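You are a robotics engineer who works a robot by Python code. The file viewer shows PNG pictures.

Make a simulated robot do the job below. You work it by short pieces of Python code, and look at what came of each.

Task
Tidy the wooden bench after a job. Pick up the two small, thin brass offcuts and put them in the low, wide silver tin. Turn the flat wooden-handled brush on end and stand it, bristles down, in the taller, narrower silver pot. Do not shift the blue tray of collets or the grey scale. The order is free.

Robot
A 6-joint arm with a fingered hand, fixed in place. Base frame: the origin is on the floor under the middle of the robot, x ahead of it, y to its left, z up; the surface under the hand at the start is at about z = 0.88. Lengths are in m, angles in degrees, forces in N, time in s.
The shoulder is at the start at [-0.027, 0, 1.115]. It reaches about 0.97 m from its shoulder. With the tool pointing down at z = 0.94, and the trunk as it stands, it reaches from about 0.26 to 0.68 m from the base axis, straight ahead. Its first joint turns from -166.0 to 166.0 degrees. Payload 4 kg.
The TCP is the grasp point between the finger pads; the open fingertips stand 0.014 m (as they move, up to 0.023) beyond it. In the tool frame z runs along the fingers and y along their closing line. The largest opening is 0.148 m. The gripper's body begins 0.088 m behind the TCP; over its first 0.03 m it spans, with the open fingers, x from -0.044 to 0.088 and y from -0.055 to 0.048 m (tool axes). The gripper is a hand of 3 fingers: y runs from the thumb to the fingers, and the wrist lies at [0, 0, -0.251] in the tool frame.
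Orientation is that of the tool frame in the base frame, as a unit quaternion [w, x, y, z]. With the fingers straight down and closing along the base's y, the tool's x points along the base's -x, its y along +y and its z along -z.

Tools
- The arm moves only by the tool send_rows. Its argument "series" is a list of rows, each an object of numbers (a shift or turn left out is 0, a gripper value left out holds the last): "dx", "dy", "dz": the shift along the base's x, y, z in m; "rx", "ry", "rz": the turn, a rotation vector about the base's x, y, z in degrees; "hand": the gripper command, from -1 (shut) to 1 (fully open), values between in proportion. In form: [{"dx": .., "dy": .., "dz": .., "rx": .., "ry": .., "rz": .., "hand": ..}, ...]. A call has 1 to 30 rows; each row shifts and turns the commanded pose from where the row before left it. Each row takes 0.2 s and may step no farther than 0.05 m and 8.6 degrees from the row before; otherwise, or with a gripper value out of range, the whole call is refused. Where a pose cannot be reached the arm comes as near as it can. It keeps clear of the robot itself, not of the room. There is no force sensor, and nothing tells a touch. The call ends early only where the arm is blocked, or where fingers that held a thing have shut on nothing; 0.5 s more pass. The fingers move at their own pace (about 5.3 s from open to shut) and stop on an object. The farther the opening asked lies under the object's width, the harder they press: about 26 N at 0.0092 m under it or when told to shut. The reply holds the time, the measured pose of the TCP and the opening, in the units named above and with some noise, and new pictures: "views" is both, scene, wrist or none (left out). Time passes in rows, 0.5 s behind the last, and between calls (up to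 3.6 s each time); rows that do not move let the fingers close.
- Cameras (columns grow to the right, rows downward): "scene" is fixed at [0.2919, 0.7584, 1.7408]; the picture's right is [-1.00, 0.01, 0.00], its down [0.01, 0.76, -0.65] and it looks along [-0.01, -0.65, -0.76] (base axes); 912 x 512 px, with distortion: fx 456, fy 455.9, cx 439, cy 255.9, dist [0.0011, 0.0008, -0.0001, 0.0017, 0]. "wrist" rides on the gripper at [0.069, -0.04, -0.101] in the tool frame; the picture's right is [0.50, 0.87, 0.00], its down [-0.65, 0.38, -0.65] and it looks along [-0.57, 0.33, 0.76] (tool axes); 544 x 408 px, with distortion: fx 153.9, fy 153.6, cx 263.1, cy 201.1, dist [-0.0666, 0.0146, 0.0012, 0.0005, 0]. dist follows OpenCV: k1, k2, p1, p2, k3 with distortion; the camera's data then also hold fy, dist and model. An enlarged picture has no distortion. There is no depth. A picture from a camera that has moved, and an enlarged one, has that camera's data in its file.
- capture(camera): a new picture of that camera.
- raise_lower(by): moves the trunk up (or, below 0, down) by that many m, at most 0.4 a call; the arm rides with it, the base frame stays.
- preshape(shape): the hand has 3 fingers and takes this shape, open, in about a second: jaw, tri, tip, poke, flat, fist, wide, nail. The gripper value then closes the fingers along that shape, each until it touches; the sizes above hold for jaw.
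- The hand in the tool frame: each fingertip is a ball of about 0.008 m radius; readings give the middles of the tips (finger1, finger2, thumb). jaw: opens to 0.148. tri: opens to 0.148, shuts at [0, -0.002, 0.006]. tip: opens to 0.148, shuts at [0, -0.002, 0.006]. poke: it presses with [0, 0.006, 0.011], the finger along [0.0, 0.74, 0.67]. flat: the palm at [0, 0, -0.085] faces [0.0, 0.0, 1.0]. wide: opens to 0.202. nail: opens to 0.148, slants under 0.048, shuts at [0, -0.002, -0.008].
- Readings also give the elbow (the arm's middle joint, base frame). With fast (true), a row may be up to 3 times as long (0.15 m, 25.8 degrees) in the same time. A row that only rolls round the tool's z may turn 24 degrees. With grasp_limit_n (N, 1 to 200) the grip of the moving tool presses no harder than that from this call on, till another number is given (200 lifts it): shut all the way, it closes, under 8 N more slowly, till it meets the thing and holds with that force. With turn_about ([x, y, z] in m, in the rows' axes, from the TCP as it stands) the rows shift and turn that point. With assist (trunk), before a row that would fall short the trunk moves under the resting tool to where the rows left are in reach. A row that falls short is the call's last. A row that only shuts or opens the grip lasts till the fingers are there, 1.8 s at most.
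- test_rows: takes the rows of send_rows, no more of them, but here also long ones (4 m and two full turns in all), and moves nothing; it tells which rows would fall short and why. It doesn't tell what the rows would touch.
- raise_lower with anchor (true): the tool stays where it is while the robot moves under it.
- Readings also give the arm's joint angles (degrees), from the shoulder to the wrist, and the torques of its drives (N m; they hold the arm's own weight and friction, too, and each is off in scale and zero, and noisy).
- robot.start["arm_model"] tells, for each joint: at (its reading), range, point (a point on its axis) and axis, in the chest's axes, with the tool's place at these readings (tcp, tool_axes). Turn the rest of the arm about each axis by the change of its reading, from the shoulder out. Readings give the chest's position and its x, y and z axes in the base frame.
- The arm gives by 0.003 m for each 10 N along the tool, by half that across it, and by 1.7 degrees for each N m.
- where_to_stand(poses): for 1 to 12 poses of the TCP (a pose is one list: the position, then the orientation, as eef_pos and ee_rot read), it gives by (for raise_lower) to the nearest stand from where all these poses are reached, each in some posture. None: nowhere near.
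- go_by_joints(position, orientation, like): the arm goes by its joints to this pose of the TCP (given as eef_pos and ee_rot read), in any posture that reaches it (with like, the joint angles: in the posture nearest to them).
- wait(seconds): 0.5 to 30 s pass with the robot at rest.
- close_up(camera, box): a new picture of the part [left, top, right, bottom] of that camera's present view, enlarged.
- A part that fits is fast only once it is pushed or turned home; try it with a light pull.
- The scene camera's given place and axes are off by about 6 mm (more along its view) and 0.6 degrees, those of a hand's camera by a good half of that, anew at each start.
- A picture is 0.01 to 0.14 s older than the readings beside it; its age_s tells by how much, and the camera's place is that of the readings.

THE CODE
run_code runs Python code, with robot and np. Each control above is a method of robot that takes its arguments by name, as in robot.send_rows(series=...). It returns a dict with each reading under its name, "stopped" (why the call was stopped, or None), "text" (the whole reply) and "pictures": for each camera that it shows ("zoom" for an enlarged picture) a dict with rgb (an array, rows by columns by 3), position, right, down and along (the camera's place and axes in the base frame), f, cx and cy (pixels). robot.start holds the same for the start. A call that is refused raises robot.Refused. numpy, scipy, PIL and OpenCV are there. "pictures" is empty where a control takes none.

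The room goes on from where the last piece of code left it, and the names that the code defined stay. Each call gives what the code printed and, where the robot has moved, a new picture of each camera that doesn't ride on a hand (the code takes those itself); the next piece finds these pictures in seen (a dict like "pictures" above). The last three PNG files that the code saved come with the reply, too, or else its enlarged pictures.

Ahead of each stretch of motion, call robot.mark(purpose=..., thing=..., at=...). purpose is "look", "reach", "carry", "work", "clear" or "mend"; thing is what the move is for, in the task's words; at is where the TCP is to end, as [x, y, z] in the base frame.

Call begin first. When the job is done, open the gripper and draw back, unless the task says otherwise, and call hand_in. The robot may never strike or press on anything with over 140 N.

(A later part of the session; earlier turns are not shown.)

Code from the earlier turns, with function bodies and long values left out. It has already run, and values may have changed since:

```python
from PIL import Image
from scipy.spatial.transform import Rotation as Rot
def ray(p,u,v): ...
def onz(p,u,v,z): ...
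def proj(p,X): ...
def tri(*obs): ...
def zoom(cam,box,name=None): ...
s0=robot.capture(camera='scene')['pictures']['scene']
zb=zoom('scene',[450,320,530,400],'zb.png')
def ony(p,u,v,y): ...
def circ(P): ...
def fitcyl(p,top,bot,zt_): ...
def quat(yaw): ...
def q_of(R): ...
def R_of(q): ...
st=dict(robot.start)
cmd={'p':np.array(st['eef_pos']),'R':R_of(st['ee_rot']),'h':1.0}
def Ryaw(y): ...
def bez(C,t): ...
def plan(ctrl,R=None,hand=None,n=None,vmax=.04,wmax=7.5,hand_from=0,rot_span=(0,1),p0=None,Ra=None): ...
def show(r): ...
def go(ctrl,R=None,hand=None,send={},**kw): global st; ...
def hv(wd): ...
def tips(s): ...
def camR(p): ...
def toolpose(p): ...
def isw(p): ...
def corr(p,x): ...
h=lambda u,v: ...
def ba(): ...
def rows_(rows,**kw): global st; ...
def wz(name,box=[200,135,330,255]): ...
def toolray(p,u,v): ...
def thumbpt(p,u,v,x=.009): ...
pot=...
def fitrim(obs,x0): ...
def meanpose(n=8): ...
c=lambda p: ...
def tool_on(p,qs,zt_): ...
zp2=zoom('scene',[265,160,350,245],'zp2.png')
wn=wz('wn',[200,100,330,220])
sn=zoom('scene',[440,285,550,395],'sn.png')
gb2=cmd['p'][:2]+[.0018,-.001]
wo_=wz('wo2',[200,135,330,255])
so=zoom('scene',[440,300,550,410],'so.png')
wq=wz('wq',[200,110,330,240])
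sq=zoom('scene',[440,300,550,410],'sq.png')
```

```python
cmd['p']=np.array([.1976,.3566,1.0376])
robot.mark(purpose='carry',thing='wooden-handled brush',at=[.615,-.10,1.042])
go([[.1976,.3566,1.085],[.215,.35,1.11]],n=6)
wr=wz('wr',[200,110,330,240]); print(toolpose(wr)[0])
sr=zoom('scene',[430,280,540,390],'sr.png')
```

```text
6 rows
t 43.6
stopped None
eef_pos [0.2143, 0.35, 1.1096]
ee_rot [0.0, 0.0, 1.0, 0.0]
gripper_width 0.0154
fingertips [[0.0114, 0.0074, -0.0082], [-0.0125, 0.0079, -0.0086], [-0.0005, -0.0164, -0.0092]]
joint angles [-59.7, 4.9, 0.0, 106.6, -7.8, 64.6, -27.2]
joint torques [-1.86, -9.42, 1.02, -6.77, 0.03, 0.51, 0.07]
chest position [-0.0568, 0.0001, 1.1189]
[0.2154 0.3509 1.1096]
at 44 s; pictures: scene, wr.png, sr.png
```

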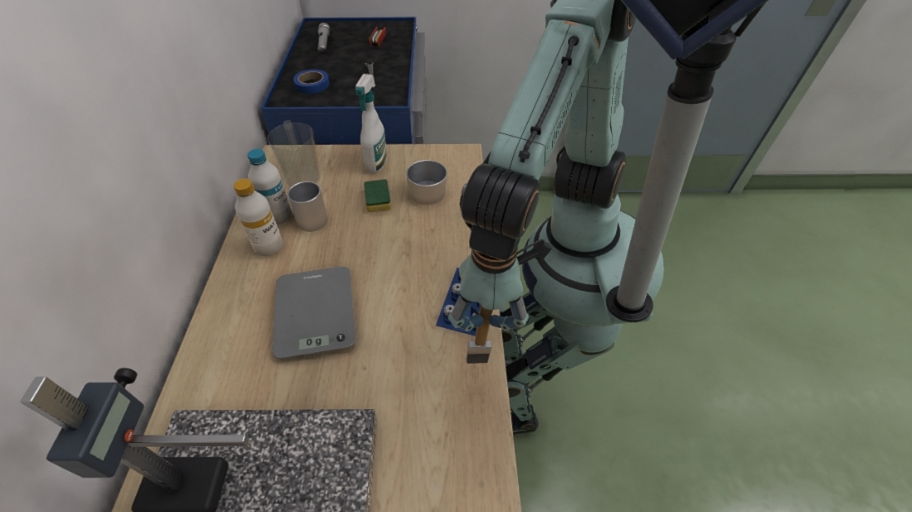

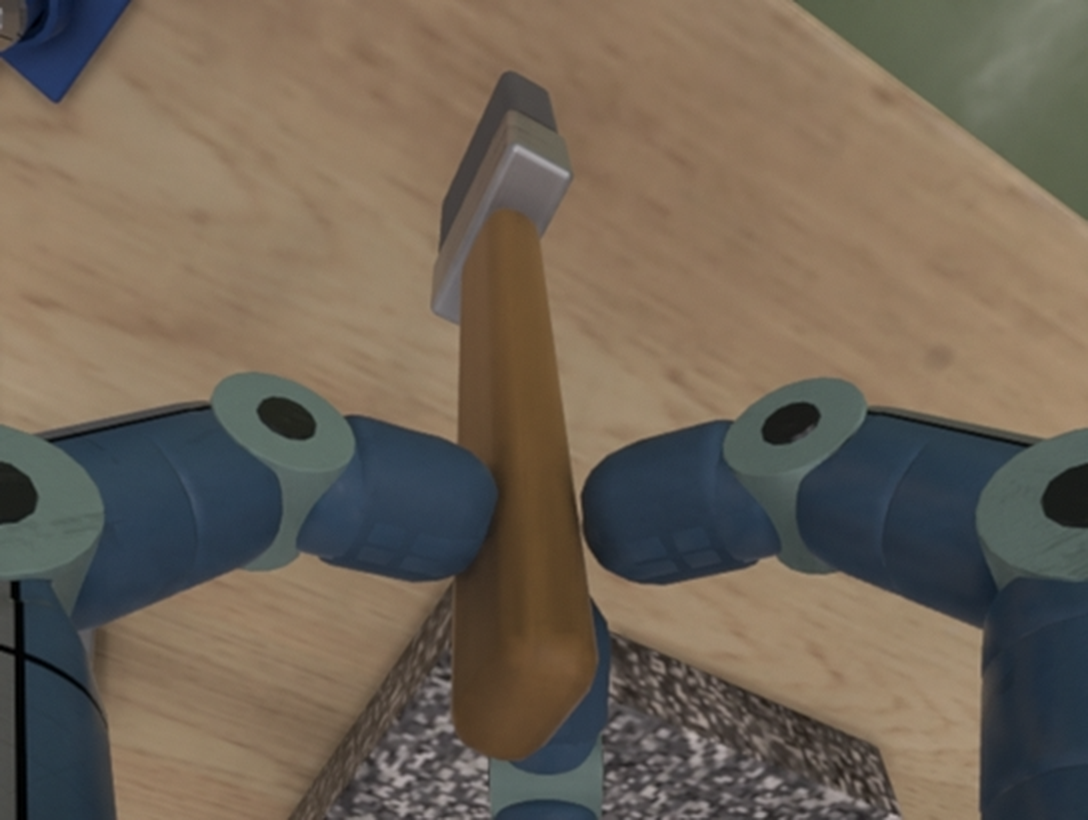

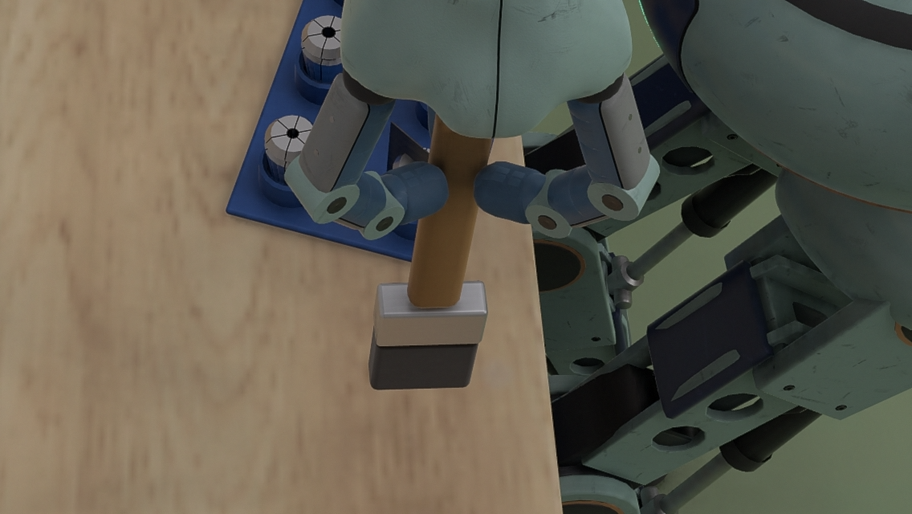

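```python
dF=np.mean([onz(c(sq),*q,.9445) for q in[(365,297),(467,296),(469,328),(363,329)]],0)-np.mean([onz(c(so),*q,.944) for q in[(371,311),(475,310),(477,341),(371,343)]],0)
dB=np.mean([onz(c(sq),*q,.879) for q in[(358,391),(453,390)]],0)-np.mean([onz(c(so),*q,.879) for q in[(368,410),(462,409)]],0)
print(dF,dB)
t0=tool_on(wo_,[(520,585)],-.036)[0]; t1=tool_on(wq,[(526,700)],-.036)[0]; print('top tool',t0,t1)
f0=tool_on(wo_,[(450,159),(606,16)],.094).mean(0); f1=tool_on(wq,[(431,310),(571,175)],.094).mean(0); print('fer',f0,f1)
lean=((f1-f0)-(t1-t0))/.13; print('lean tool',lean,np.degrees(lean),'scene',np.degrees((dB-dF)/.065),np.degrees(dB/.167))
ax=np.array([lean[0],lean[1],1]); ax/=np.linalg.norm(ax)
Rb=Rot.align_vectors([ax],[[0,0,1]])[0]
Bt=f1+ax*.065; print('bottom in tool',Bt)
def brushpose(bottom,yaw,tilt,az=-10):
    a=np.radians(az); Rl=Rot.from_rotvec(np.radians(tilt)*np.array([np.sin(a),-np.cos(a),0]))
    R=Rl*Ryaw(yaw)*Rb.inv(); return np.array(bottom)-R.apply(Bt),R
for tl in(3,4,5,6,7,8):
    p_,R_=brushpose([.618,-.102,1.005],-75,tl); print(tl,p_,R_.apply([0,0,1]),robot.where_to_stand(poses=[[*map(float,p_)]+q_of(R_)])['text'])
pH,RH=brushpose([.618,-.102,1.005],-75,7)
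ctrl=[[.26,.33,1.18],[.47,.10,1.19],pH+[-.03,.02,.025],pH]
rows,Q,_=plan(ctrl,RH,vmax=.035); print(len(rows),Q[::3])
pE,RE=brushpose([.615,-.102,.885],-75,0)
rows2,Q2,_=plan([pE],RE,n=6,p0=pH,Ra=RH)
print(robot.test_rows(series=rows+rows2)['text'])
```

```text
[ 0.0027 -0.0058  0.0005] [ 0.0034 -0.0086  0.    ]
top tool [ 0.0019 -0.004  -0.036 ] [ 0.0019 -0.0035 -0.036 ]
fer [ 0.0007 -0.0031  0.094 ] [-0.0023 -0.0084  0.094 ]
lean tool [-0.023  -0.0443 -0.    ] [-1.3155 -2.5389 -0.    ] scene [ 0.7032 -2.4518 -0.4407] [ 1.1836 -2.9385  0.    ]
bottom in tool [-0.0038 -0.0113  0.1589]
3 [ 0.6139 -0.0993  1.1643] [ 0.0882  0.0245 -0.9958] by: None
4 [ 0.6111 -0.0988  1.1642] [ 0.1054  0.0215 -0.9942] by: None
5 [ 0.6084 -0.0984  1.164 ] [ 0.1224  0.0185 -0.9923] by: 0.0
6 [ 0.6057 -0.0979  1.1638] [ 0.1395  0.0155 -0.9901] by: 0.0
7 [ 0.6029 -0.0974  1.1636] [ 0.1565  0.0125 -0.9876] by: 0.0
8 [ 0.6002 -0.0969  1.1633] [ 0.1734  0.0095 -0.9848] by: 0.0
23 [[ 0.215   0.35    1.11  ]
 [ 0.2339  0.3371  1.1293]
 [ 0.2939  0.2799  1.1568]
 [ 0.3616  0.2052  1.1721]
 [ 0.4269  0.1273  1.1798]
 [ 0.4899  0.0472  1.1825]
 [ 0.5512 -0.0343  1.1795]
 [ 0.594  -0.0891  1.1691]]
every row is in reach
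fingertips at the last pose, as now bent (base frame): [[0.622, -0.088, 1.053], [0.629, -0.111, 1.054], [0.603, -0.106, 1.053]]
at 44 s; pictures: scene
```

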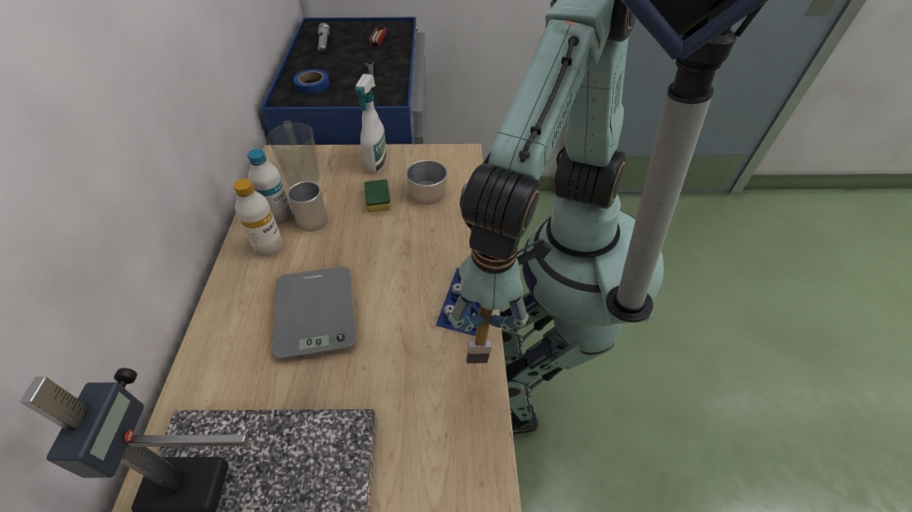

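```python
pH,RH=brushpose([.618,-.102,1.005],-75,8)
ctrl=[[.26,.33,1.18],[.47,.10,1.19],pH+[-.03,.02,.022],pH]
rows,Q,_=plan(ctrl,RH,vmax=.035); assert 'every row is in reach' in robot.test_rows(series=rows)['text']
go(ctrl,RH,vmax=.035); print(pH,q_of(RH))
ws=wz('ws',[200,110,330,240]); print(toolpose(ws)[0])
ws2=wz('ws2',[200,60,330,170])
ss=zoom('scene',[230,105,400,245],'ss.png')
```

```text
23 rows
t 48.5
stopped None
eef_pos [0.5991, -0.0975, 1.1651]
ee_rot [0.066, 0.606, 0.79, 0.057]
gripper_width 0.0163
fingertips [[0.0132, 0.0073, -0.0089], [-0.0132, 0.0065, -0.0087], [0.0007, -0.0164, -0.0082]]
joint angles [10.6, 26.8, 0.0, 59.6, 4.0, 75.9, -26.0]
joint torques [-0.91, -18.12, 0.9, -6.73, 0.09, 0.3, 0.02]
chest position [-0.0567, 0.0001, 1.1189]
[ 0.6002 -0.0969  1.1633] [0.0662206033784955, 0.605350704958903, 0.7911714852326716, 0.05668365415775488]
[ 0.6006 -0.098   1.1634]
at 48 s; pictures: scene, ws.png, ws2.png, ss.png
```

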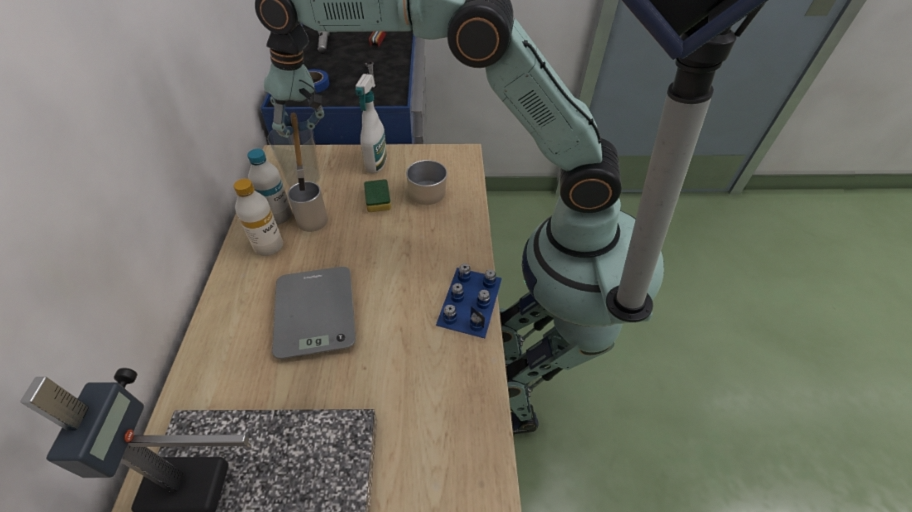

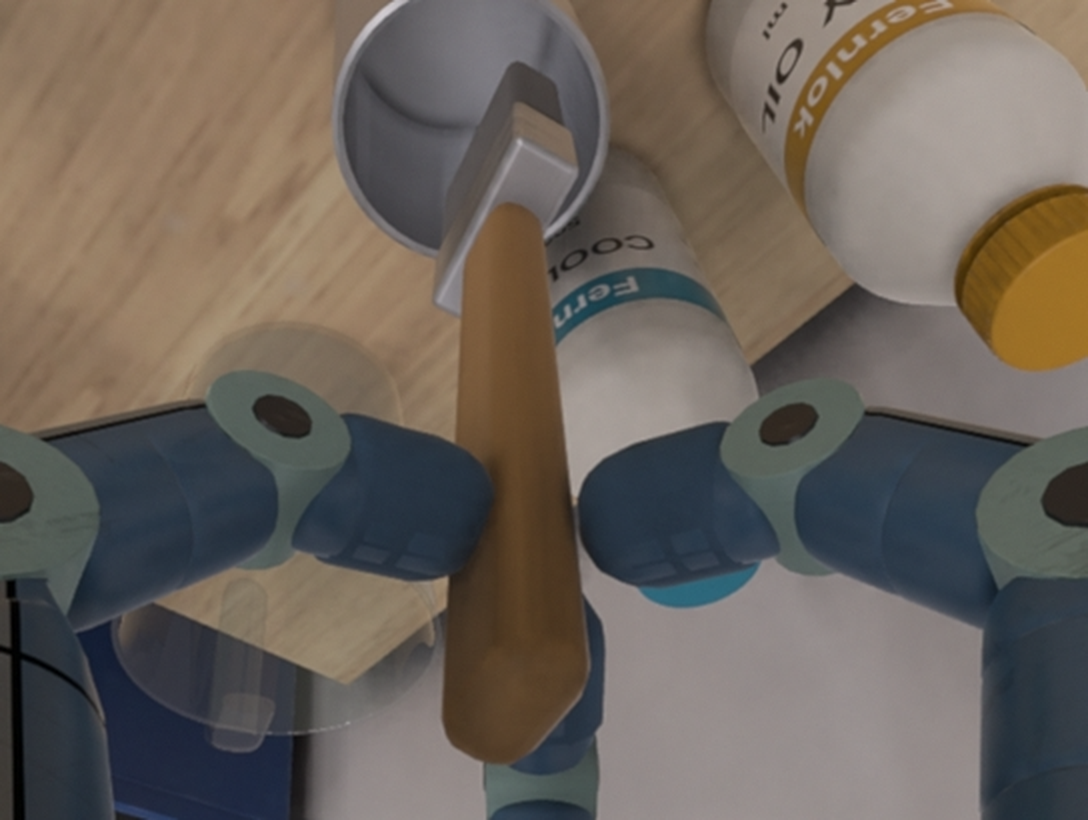

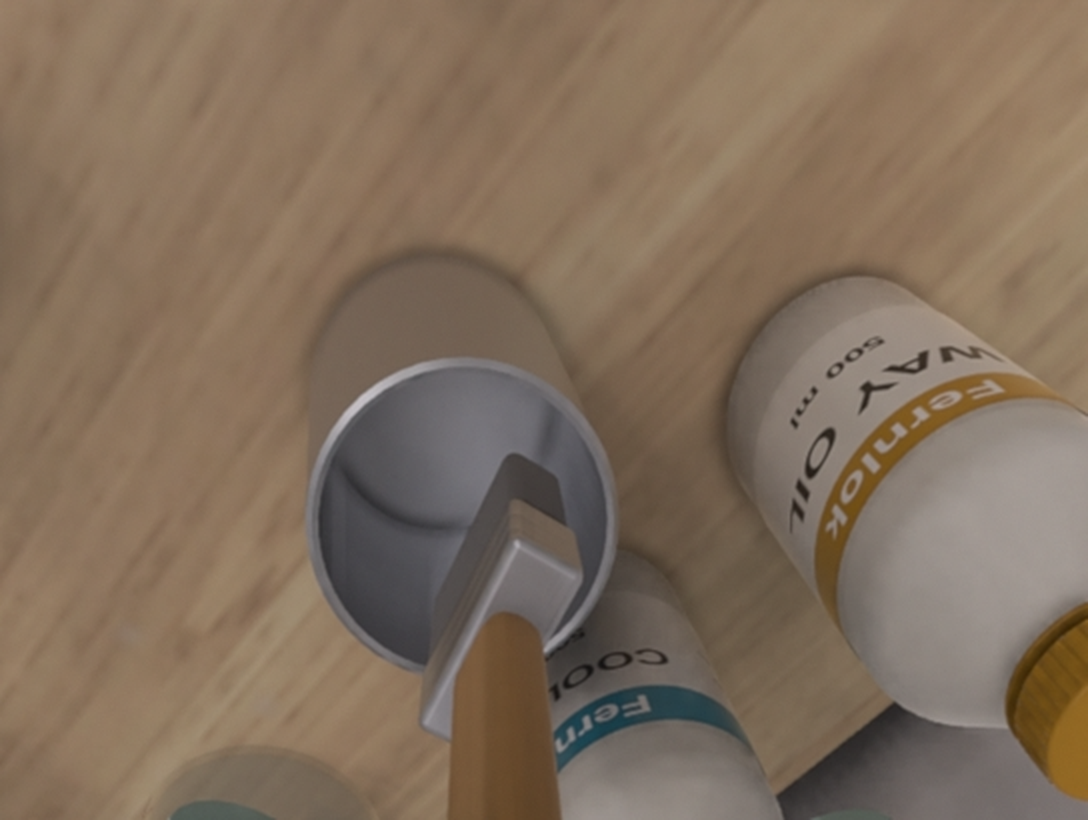

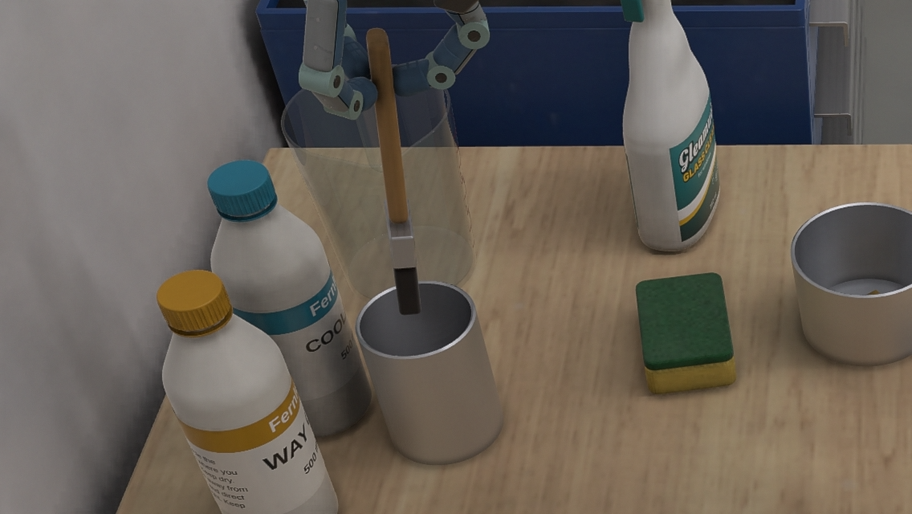

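```python
rw=[h(*q) for q in[(455,357),(370,388),(320,450),(306,520),(330,600),(390,660),(540,379),(598,440),(618,520),(598,598)]]
rs=[(335,207),(420,260),(535,180),(480,132),(390,141),(502,232),(447,129),(360,246)]
potf=fitrim([(ws2,rw),(zp2,rs)],pot); print(potf)
def inhand(p,top,fa,fb):
    global Rb,Bt,lean
    t1=tool_on(p,[top],-.036)[0]; f1=tool_on(p,[fa,fb],.094).mean(0)
    lean=((f1-f0)-(t1-t0))/.13; ax=np.array([lean[0],lean[1],1]); ax/=np.linalg.norm(ax)
    Rb=Rot.align_vectors([ax],[[0,0,1]])[0]; Bt=f1+ax*.065; print('lean',np.degrees(lean),Bt)
inhand(ws,(517,702),(434,302),(578,170))
print('bottom now',cmd['p']+cmd['R'].apply(Bt))
print('oil cap',tri((c(ss),191,289),(c(ws),*h(1068,292))),'cool cap',tri((c(ss),239,178),(c(ws),*h(698,558))))
pE,RE=brushpose([potf[0][0]-.003,potf[0][1],.882],-75,0); print(pE)
for a in(30,150,270):
    d=np.array([np.cos(np.radians(a)),np.sin(np.radians(a)),0]); print(pE+RE.apply(d*.073+[0,0,-.047]),pE+RE.apply(d*.059+[0,0,-.014]))
```

```text
(array([ 0.6208, -0.1088,  0.04  ,  0.9789]), np.float64(0.0009570970263162726))
lean [-0.1957 -2.1409  0.    ] [-0.0007 -0.0106  0.159 ]
bottom now [ 0.6179 -0.0989  1.005 ]
oil cap (array([ 0.7139, -0.0186,  1.0792]), [0.0017606702544527898, 0.0017606702544524324]) cool cap (array([ 0.715 , -0.1286,  1.0787]), [0.0008870758028067295, 0.0008870758028066012])
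[ 0.6223 -0.1074  1.0412]
[ 0.6395 -0.0375  1.0898] [ 0.637  -0.0506  1.0565]
[ 0.6722 -0.1597  1.0894] [ 0.6635 -0.1493  1.0562]
[ 0.5502 -0.1269  1.0855] [ 0.5648 -0.1229  1.053 ]
at 48 s; pictures: none, as the robot has not moved
```

```python
pE,RE=brushpose([.618,-.1085,.887],-75,0)
robot.mark(purpose='carry',thing='wooden-handled brush',at=[float(pE[0]),float(pE[1]),1.041])
ctrl=[cmd['p']+[.004,-.010,-.03],pE]
rows,Q,_=plan(ctrl,RE,n=11); assert 'every row is in reach' in robot.test_rows(series=rows)['text']
go(ctrl,RE,n=11); print(pE,q_of(RE))
wt=wz('wt',[200,110,330,240]); print(toolpose(wt)[0])
s_t=zoom('scene',[255,125,355,235],'st.png')
for zz in(.98,1.0,1.04,1.08): print(zz,proj(c(s_t),[.618,-.1085,zz]))
```

```text
11 rows
t 51.0
stopped None
eef_pos [0.622, -0.1071, 1.0467]
ee_rot [0.013, 0.609, 0.793, 0.018]
gripper_width 0.0159
fingertips [[0.0133, 0.0063, -0.0089], [-0.0114, 0.0069, -0.0098], [0.0007, -0.0164, -0.0082]]
joint angles [10.4, 39.9, 0.0, 54.9, 2.8, 74.9, -25.9]
joint torques [-0.01, -20.78, 0.95, -6.71, 0.15, 0.36, -0.03]
chest position [-0.0568, 0.0001, 1.1189]
[ 0.6225 -0.1071  1.0462] [0.010012997509949835, 0.6086544019091578, 0.7932138598595032, 0.01585343635492255]
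[ 0.6225 -0.107   1.0453]
0.98 [456.5221 310.8853]
1.0 [448.1829 281.8406]
1.04 [430.8064 221.3192]
1.08 [412.4319 157.3223]
at 51 s; pictures: scene, wt.png, st.png
```

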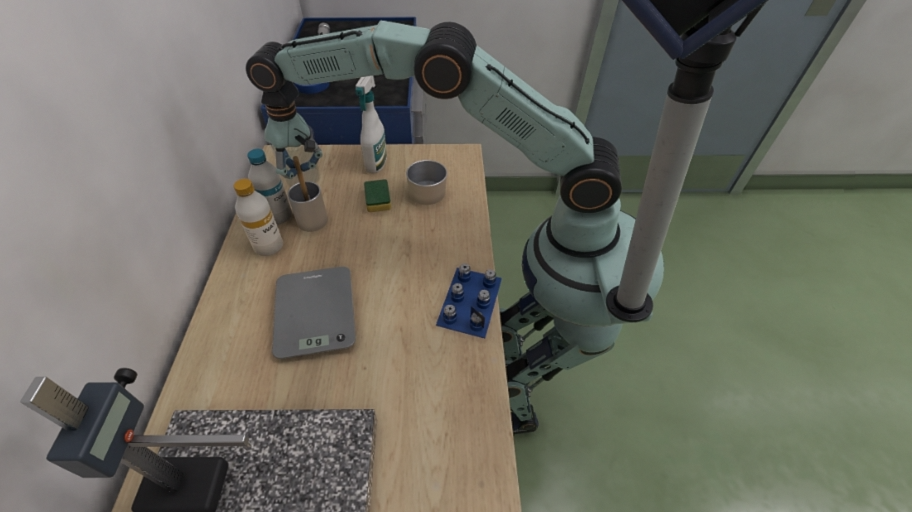

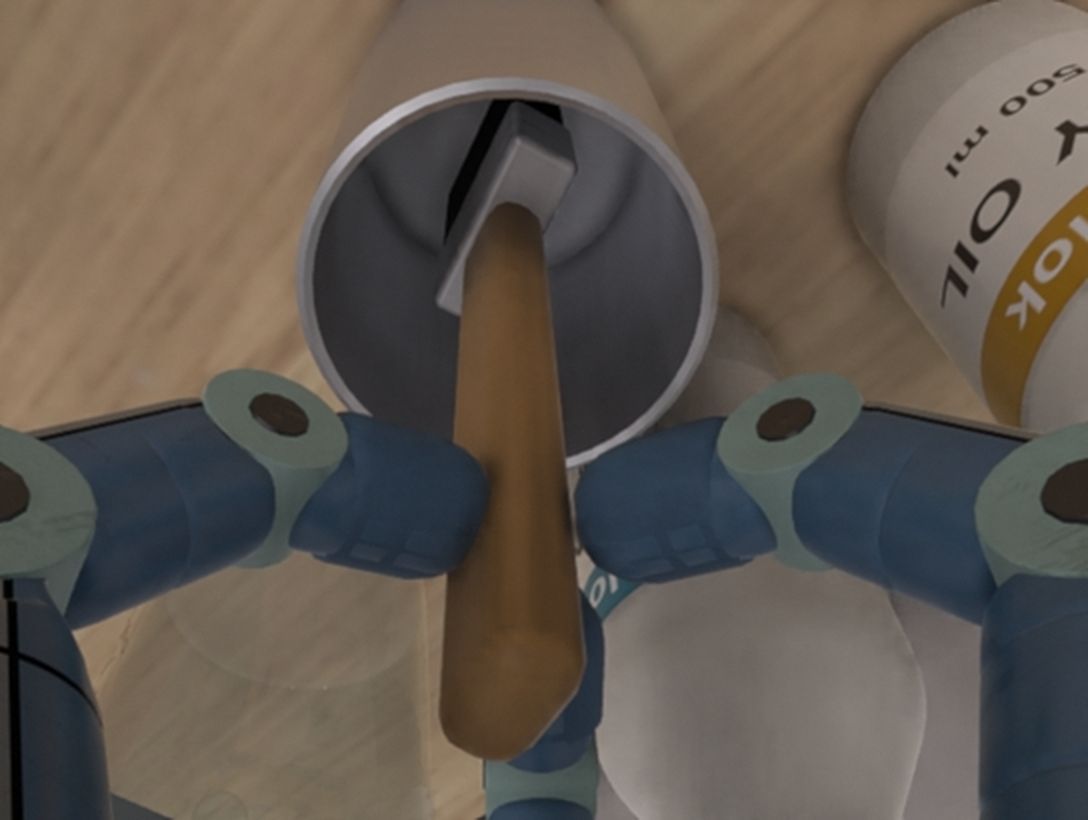

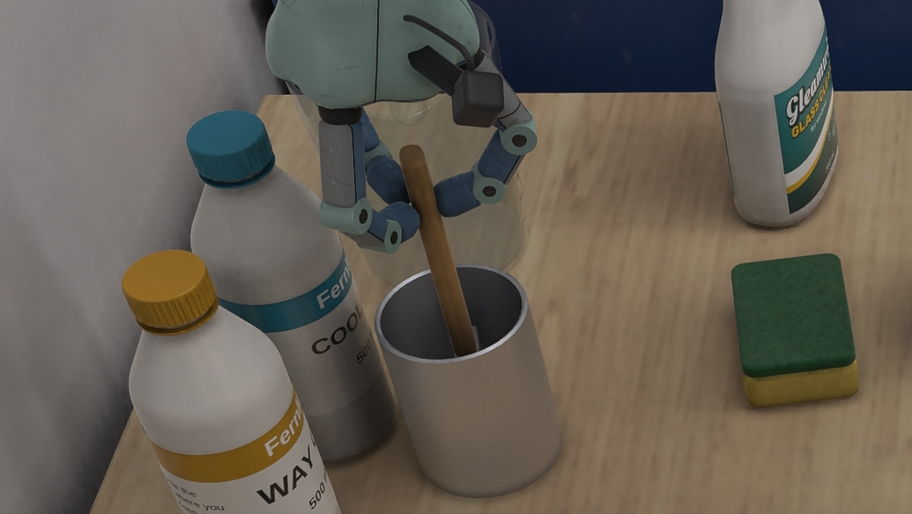

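```python
rows_([{'dz':-.003},{'dz':-.002},{'dz':-.001}])
wu=wz('wu',[200,110,330,240]); print(toolpose(wu)[0])
su=zoom('scene',[255,125,355,235],'su.png')
```

```text
t 51.8
stopped None
eef_pos [0.6228, -0.1075, 1.0421]
ee_rot [0.014, 0.609, 0.793, 0.018]
gripper_width 0.0159
fingertips [[0.0133, 0.0063, -0.0089], [-0.0114, 0.0069, -0.0098], [0.0007, -0.0164, -0.0082]]
joint angles [10.3, 40.1, 0.0, 55.5, 2.8, 74.2, -25.9]
joint torques [-0.31, -19.34, 1.09, -6.0, 0.21, 0.36, 0.04]
chest position [-0.0568, 0.0001, 1.1189]
[ 0.6225 -0.107   1.0403]
at 52 s; pictures: scene, wu.png, su.png
```

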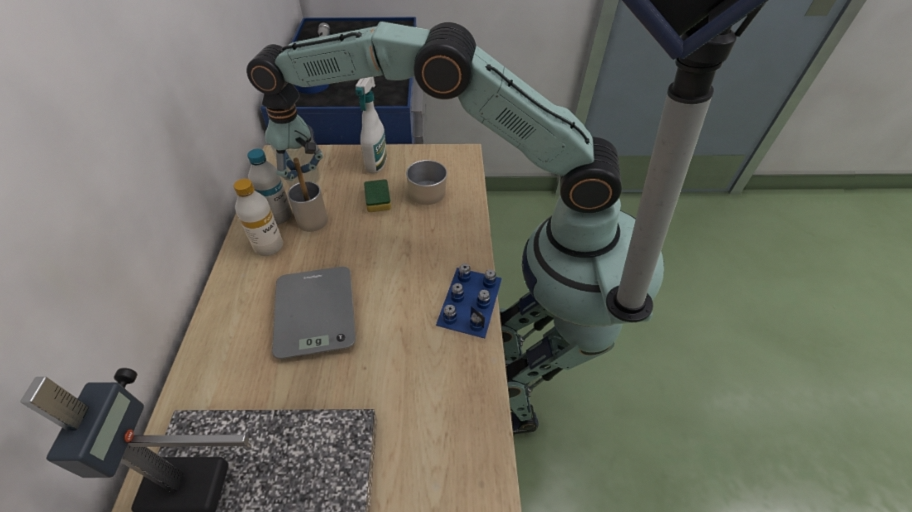

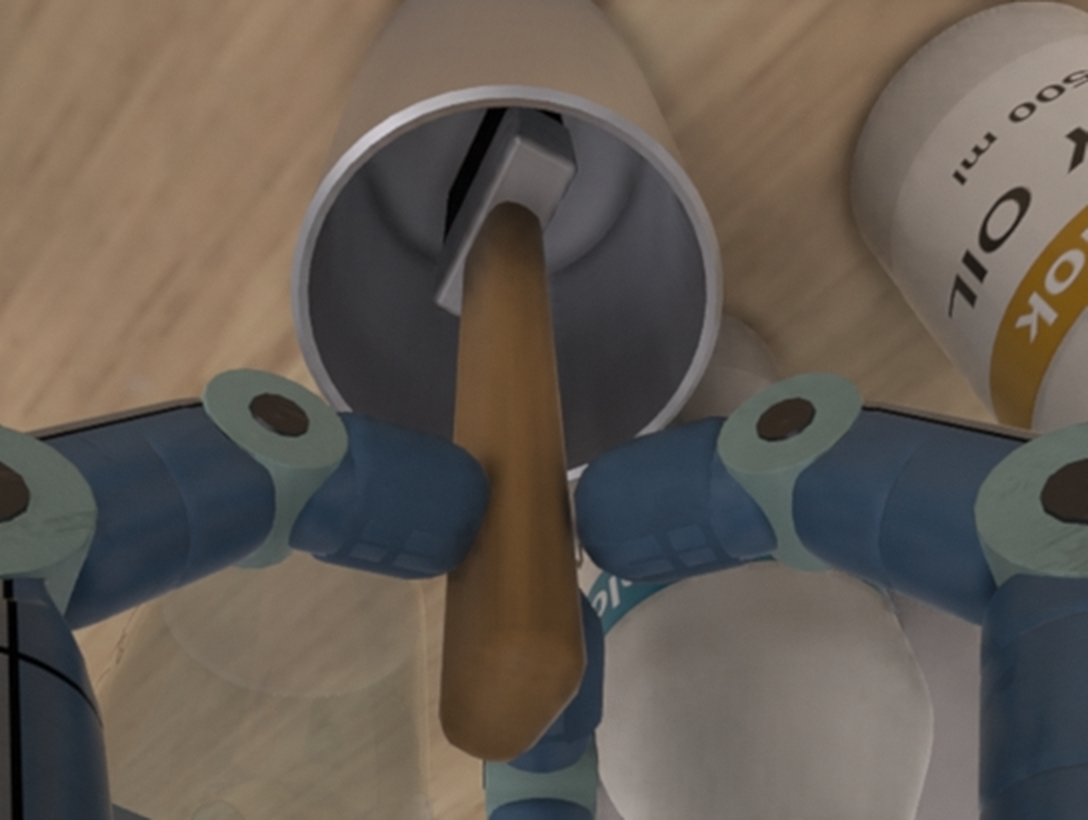

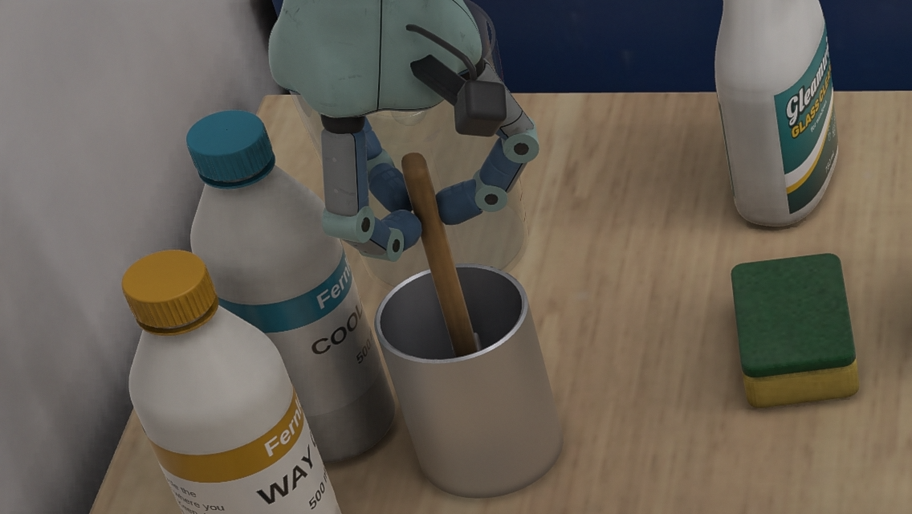

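```python
robot.mark(purpose='clear',thing='wooden-handled brush',at=[.52,-.07,1.18])
rows_([{'hand':hv(.048)}])
wv=wz('wv',[200,110,330,240]); print(toolpose(wv)[0])
sv=zoom('scene',[255,125,355,235],'sv.png')
```

```text
t 53.1
stopped None
eef_pos [0.6225, -0.1074, 1.0407]
ee_rot [0.008, 0.609, 0.793, 0.015]
gripper_width 0.0483
fingertips [[0.0271, 0.0159, -0.0082], [-0.0275, 0.0162, -0.0089], [0.0002, -0.0318, -0.0082]]
joint angles [10.3, 40.5, 0.0, 54.8, 2.7, 74.9, -25.8]
joint torques [-0.38, -20.61, 0.95, -6.27, 0.16, 0.44, 0.01]
chest position [-0.0568, 0.0001, 1.1189]
[ 0.6224 -0.1079  1.0399]
at 53 s; pictures: scene, wv.png, sv.png
```

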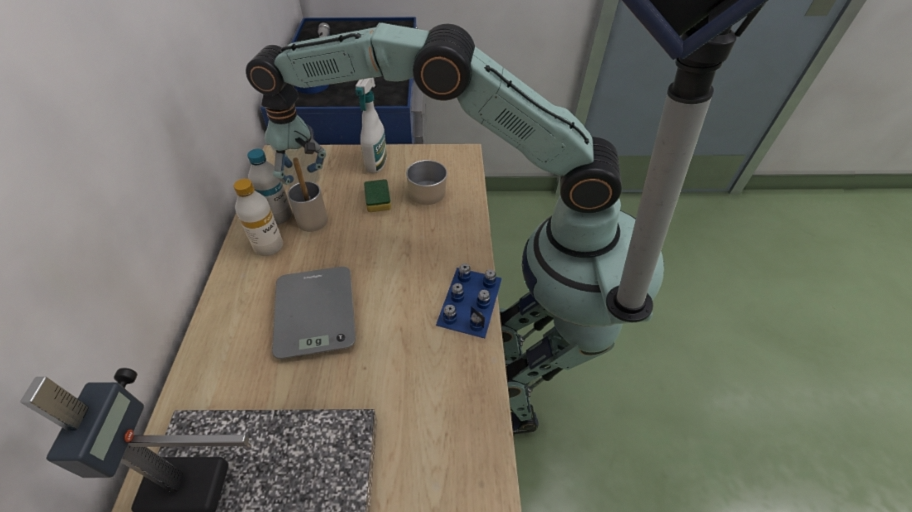

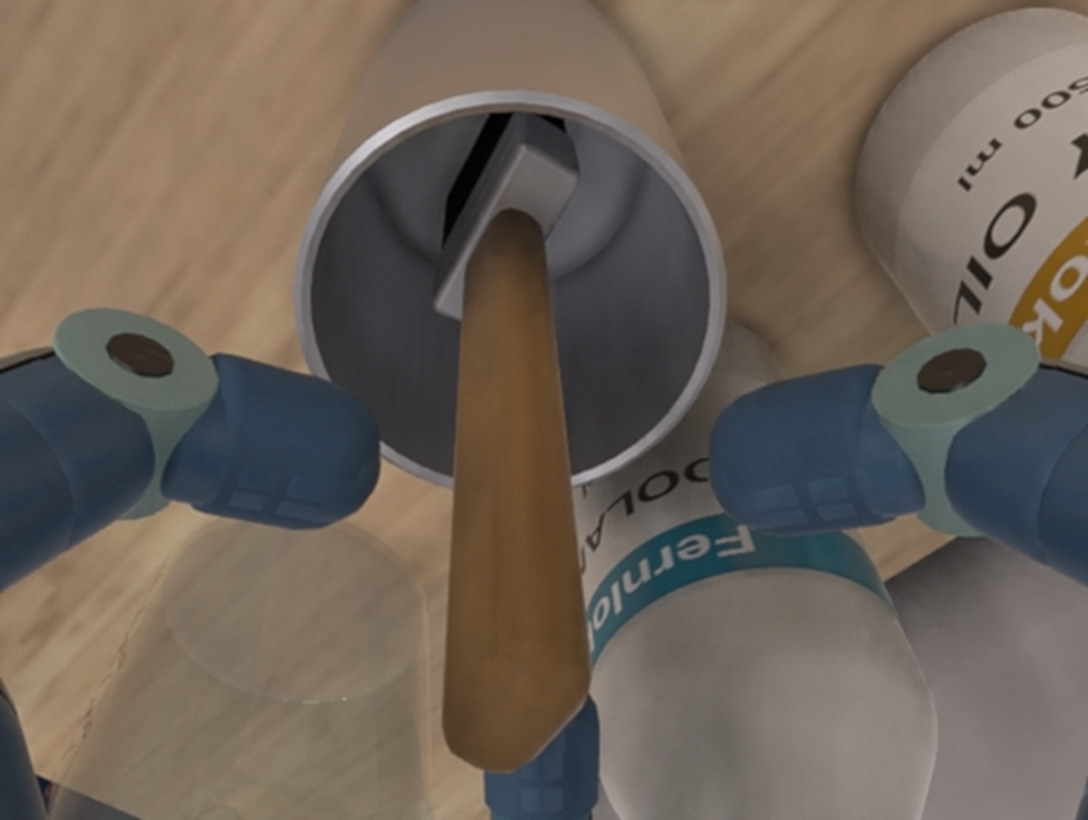

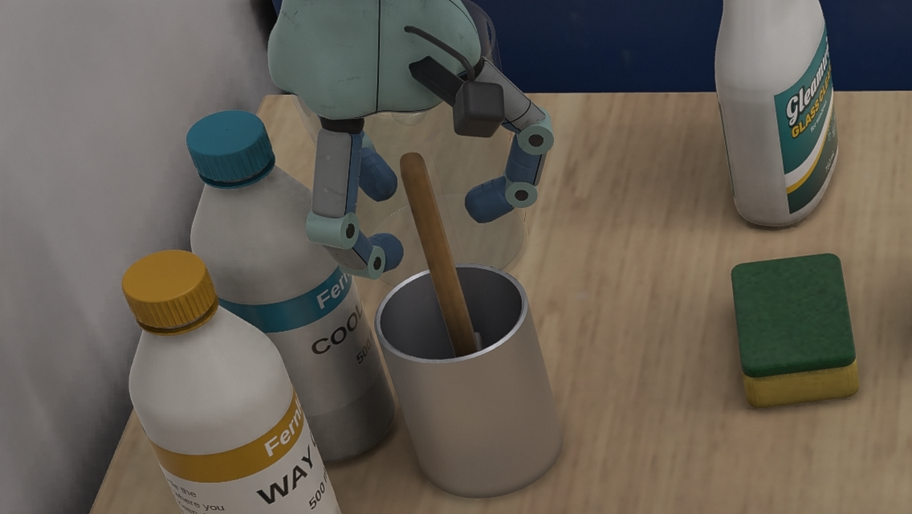

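```python
a=np.radians(-10); RF=Rot.from_rotvec(np.radians(8)*np.array([np.sin(a),-np.cos(a),0]))*cmd['R']
p=cmd['p']
ctrl=[[p[0],p[1],1.10],[p[0],p[1],1.15],[.60,-.10,1.18],[.49,-.05,1.19]]
rows,Q,_=plan(ctrl,RF,1,n=18,hand_from=8,rot_span=(0,.45)); print(Q[:11])
assert 'every row is in reach' in robot.test_rows(series=rows)['text']
assert np.abs(Q[Q[:,2]<1.09][:,:2]-p[:2]).max()<.004 and Q[8,2]>1.11
robot.mark(purpose='clear',thing='wooden-handled brush',at=[.49,-.05,1.19])
go(ctrl,RF,1,n=18,hand_from=8,rot_span=(0,.45))
sw=zoom('scene',[220,110,470,270],'sw.png')
w9=robot.capture(camera='wrist')['pictures']['wrist']; Image.fromarray(w9['rgb']).resize((1088,816)).save('w9.png')
s9=robot.capture(camera='scene')['pictures']['scene']
Image.fromarray(np.clip(np.abs(s9['rgb'].astype(int)-s0['rgb'].astype(int))*3,0,255).astype('uint8')).save('diff.png')
```

```text
[[ 0.6225 -0.1071  1.0402]
 [ 0.6225 -0.1071  1.0425]
 [ 0.6225 -0.1071  1.0491]
 [ 0.6224 -0.1071  1.0602]
 [ 0.6221 -0.107   1.0756]
 [ 0.6211 -0.1066  1.0931]
 [ 0.6189 -0.1058  1.1105]
 [ 0.6146 -0.1041  1.1274]
 [ 0.6072 -0.1012  1.143 ]
 [ 0.5965 -0.0968  1.1561]
 [ 0.5833 -0.0913  1.1662]]
18 rows
t 57.0
stopped None
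eef_pos [0.4894, -0.0512, 1.1904]
ee_rot [0.073, 0.606, 0.791, 0.048]
gripper_width 0.1481
fingertips [[0.0711, 0.0418, 0.0059], [-0.0706, 0.041, 0.0061], [0.0, -0.0818, 0.0066]]
joint angles [6.4, 6.3, 0.0, 86.8, 1.3, 68.9, -21.7]
joint torques [-0.05, -11.53, 0.79, -7.02, 0.18, 0.33, 0.02]
chest position [-0.0571, 0.0002, 1.1189]
at 57 s; pictures: scene, sw.png, w9.png, diff.png
```

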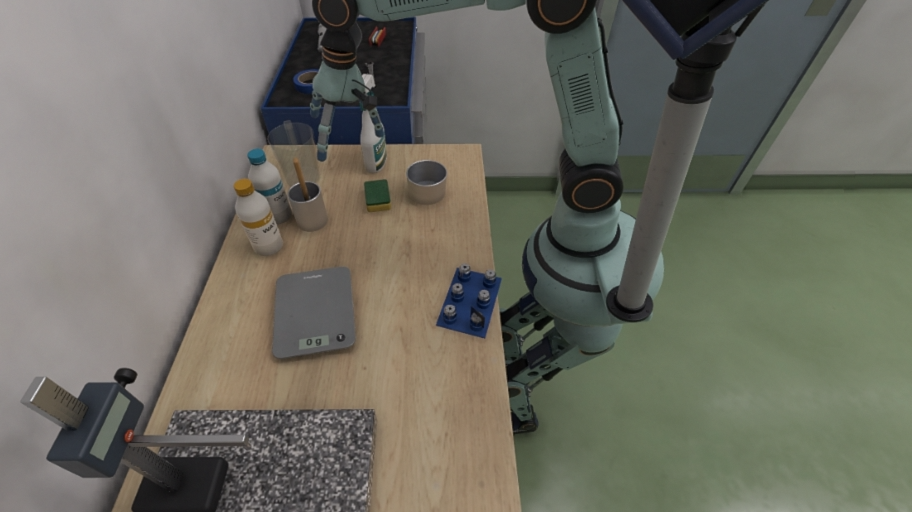

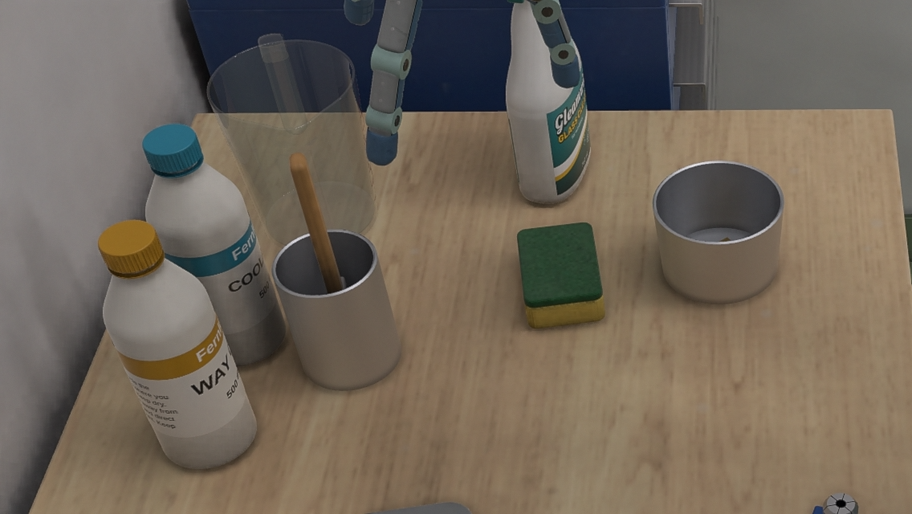

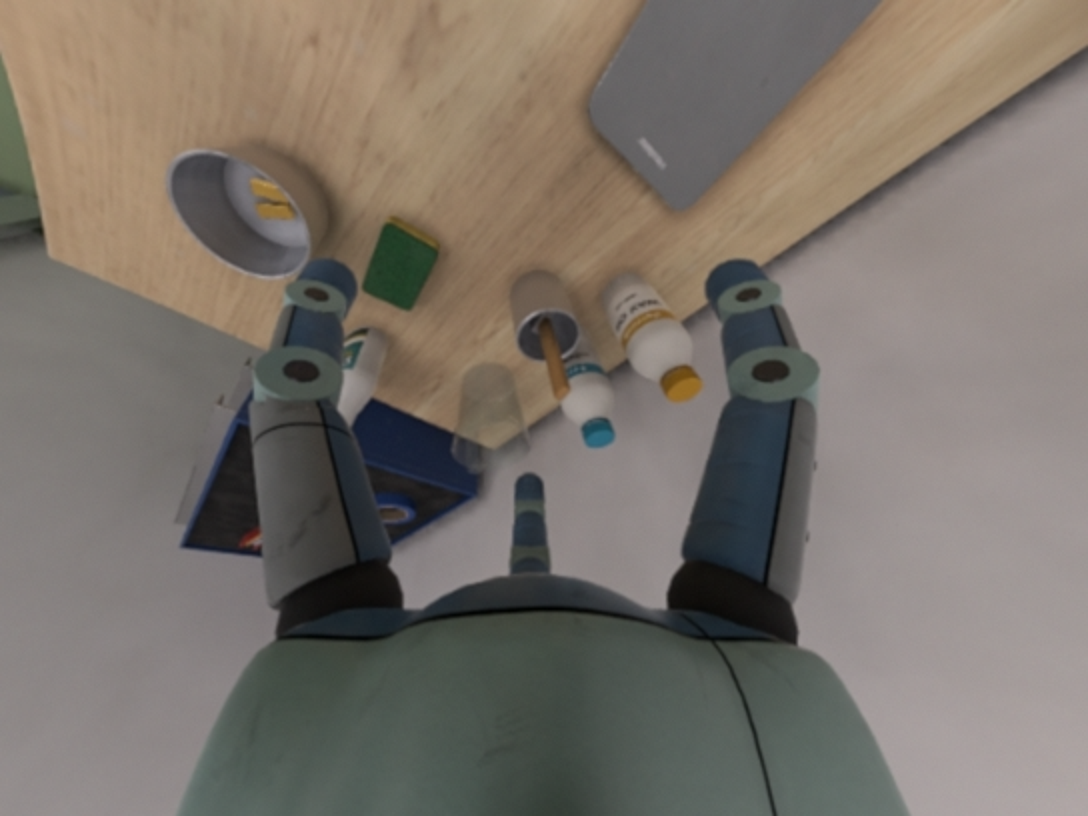

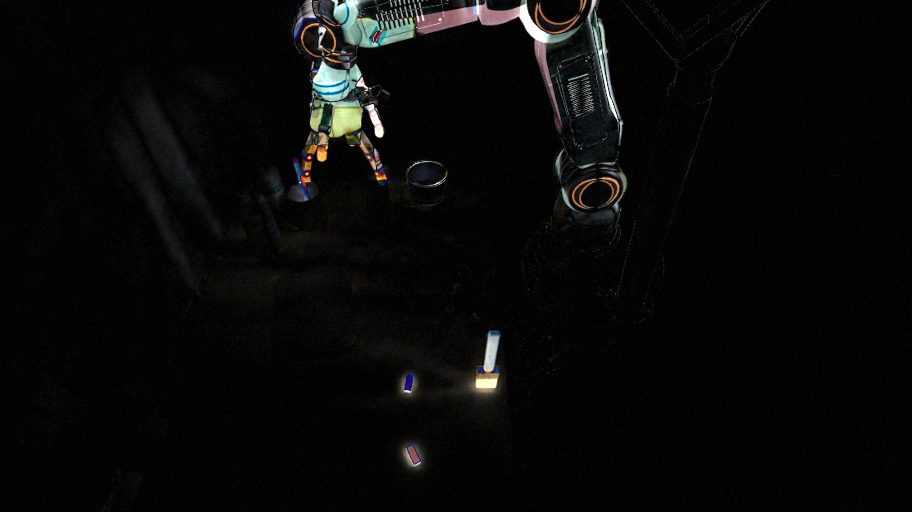

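Request:
hand_in()

```text
Handed in.
```

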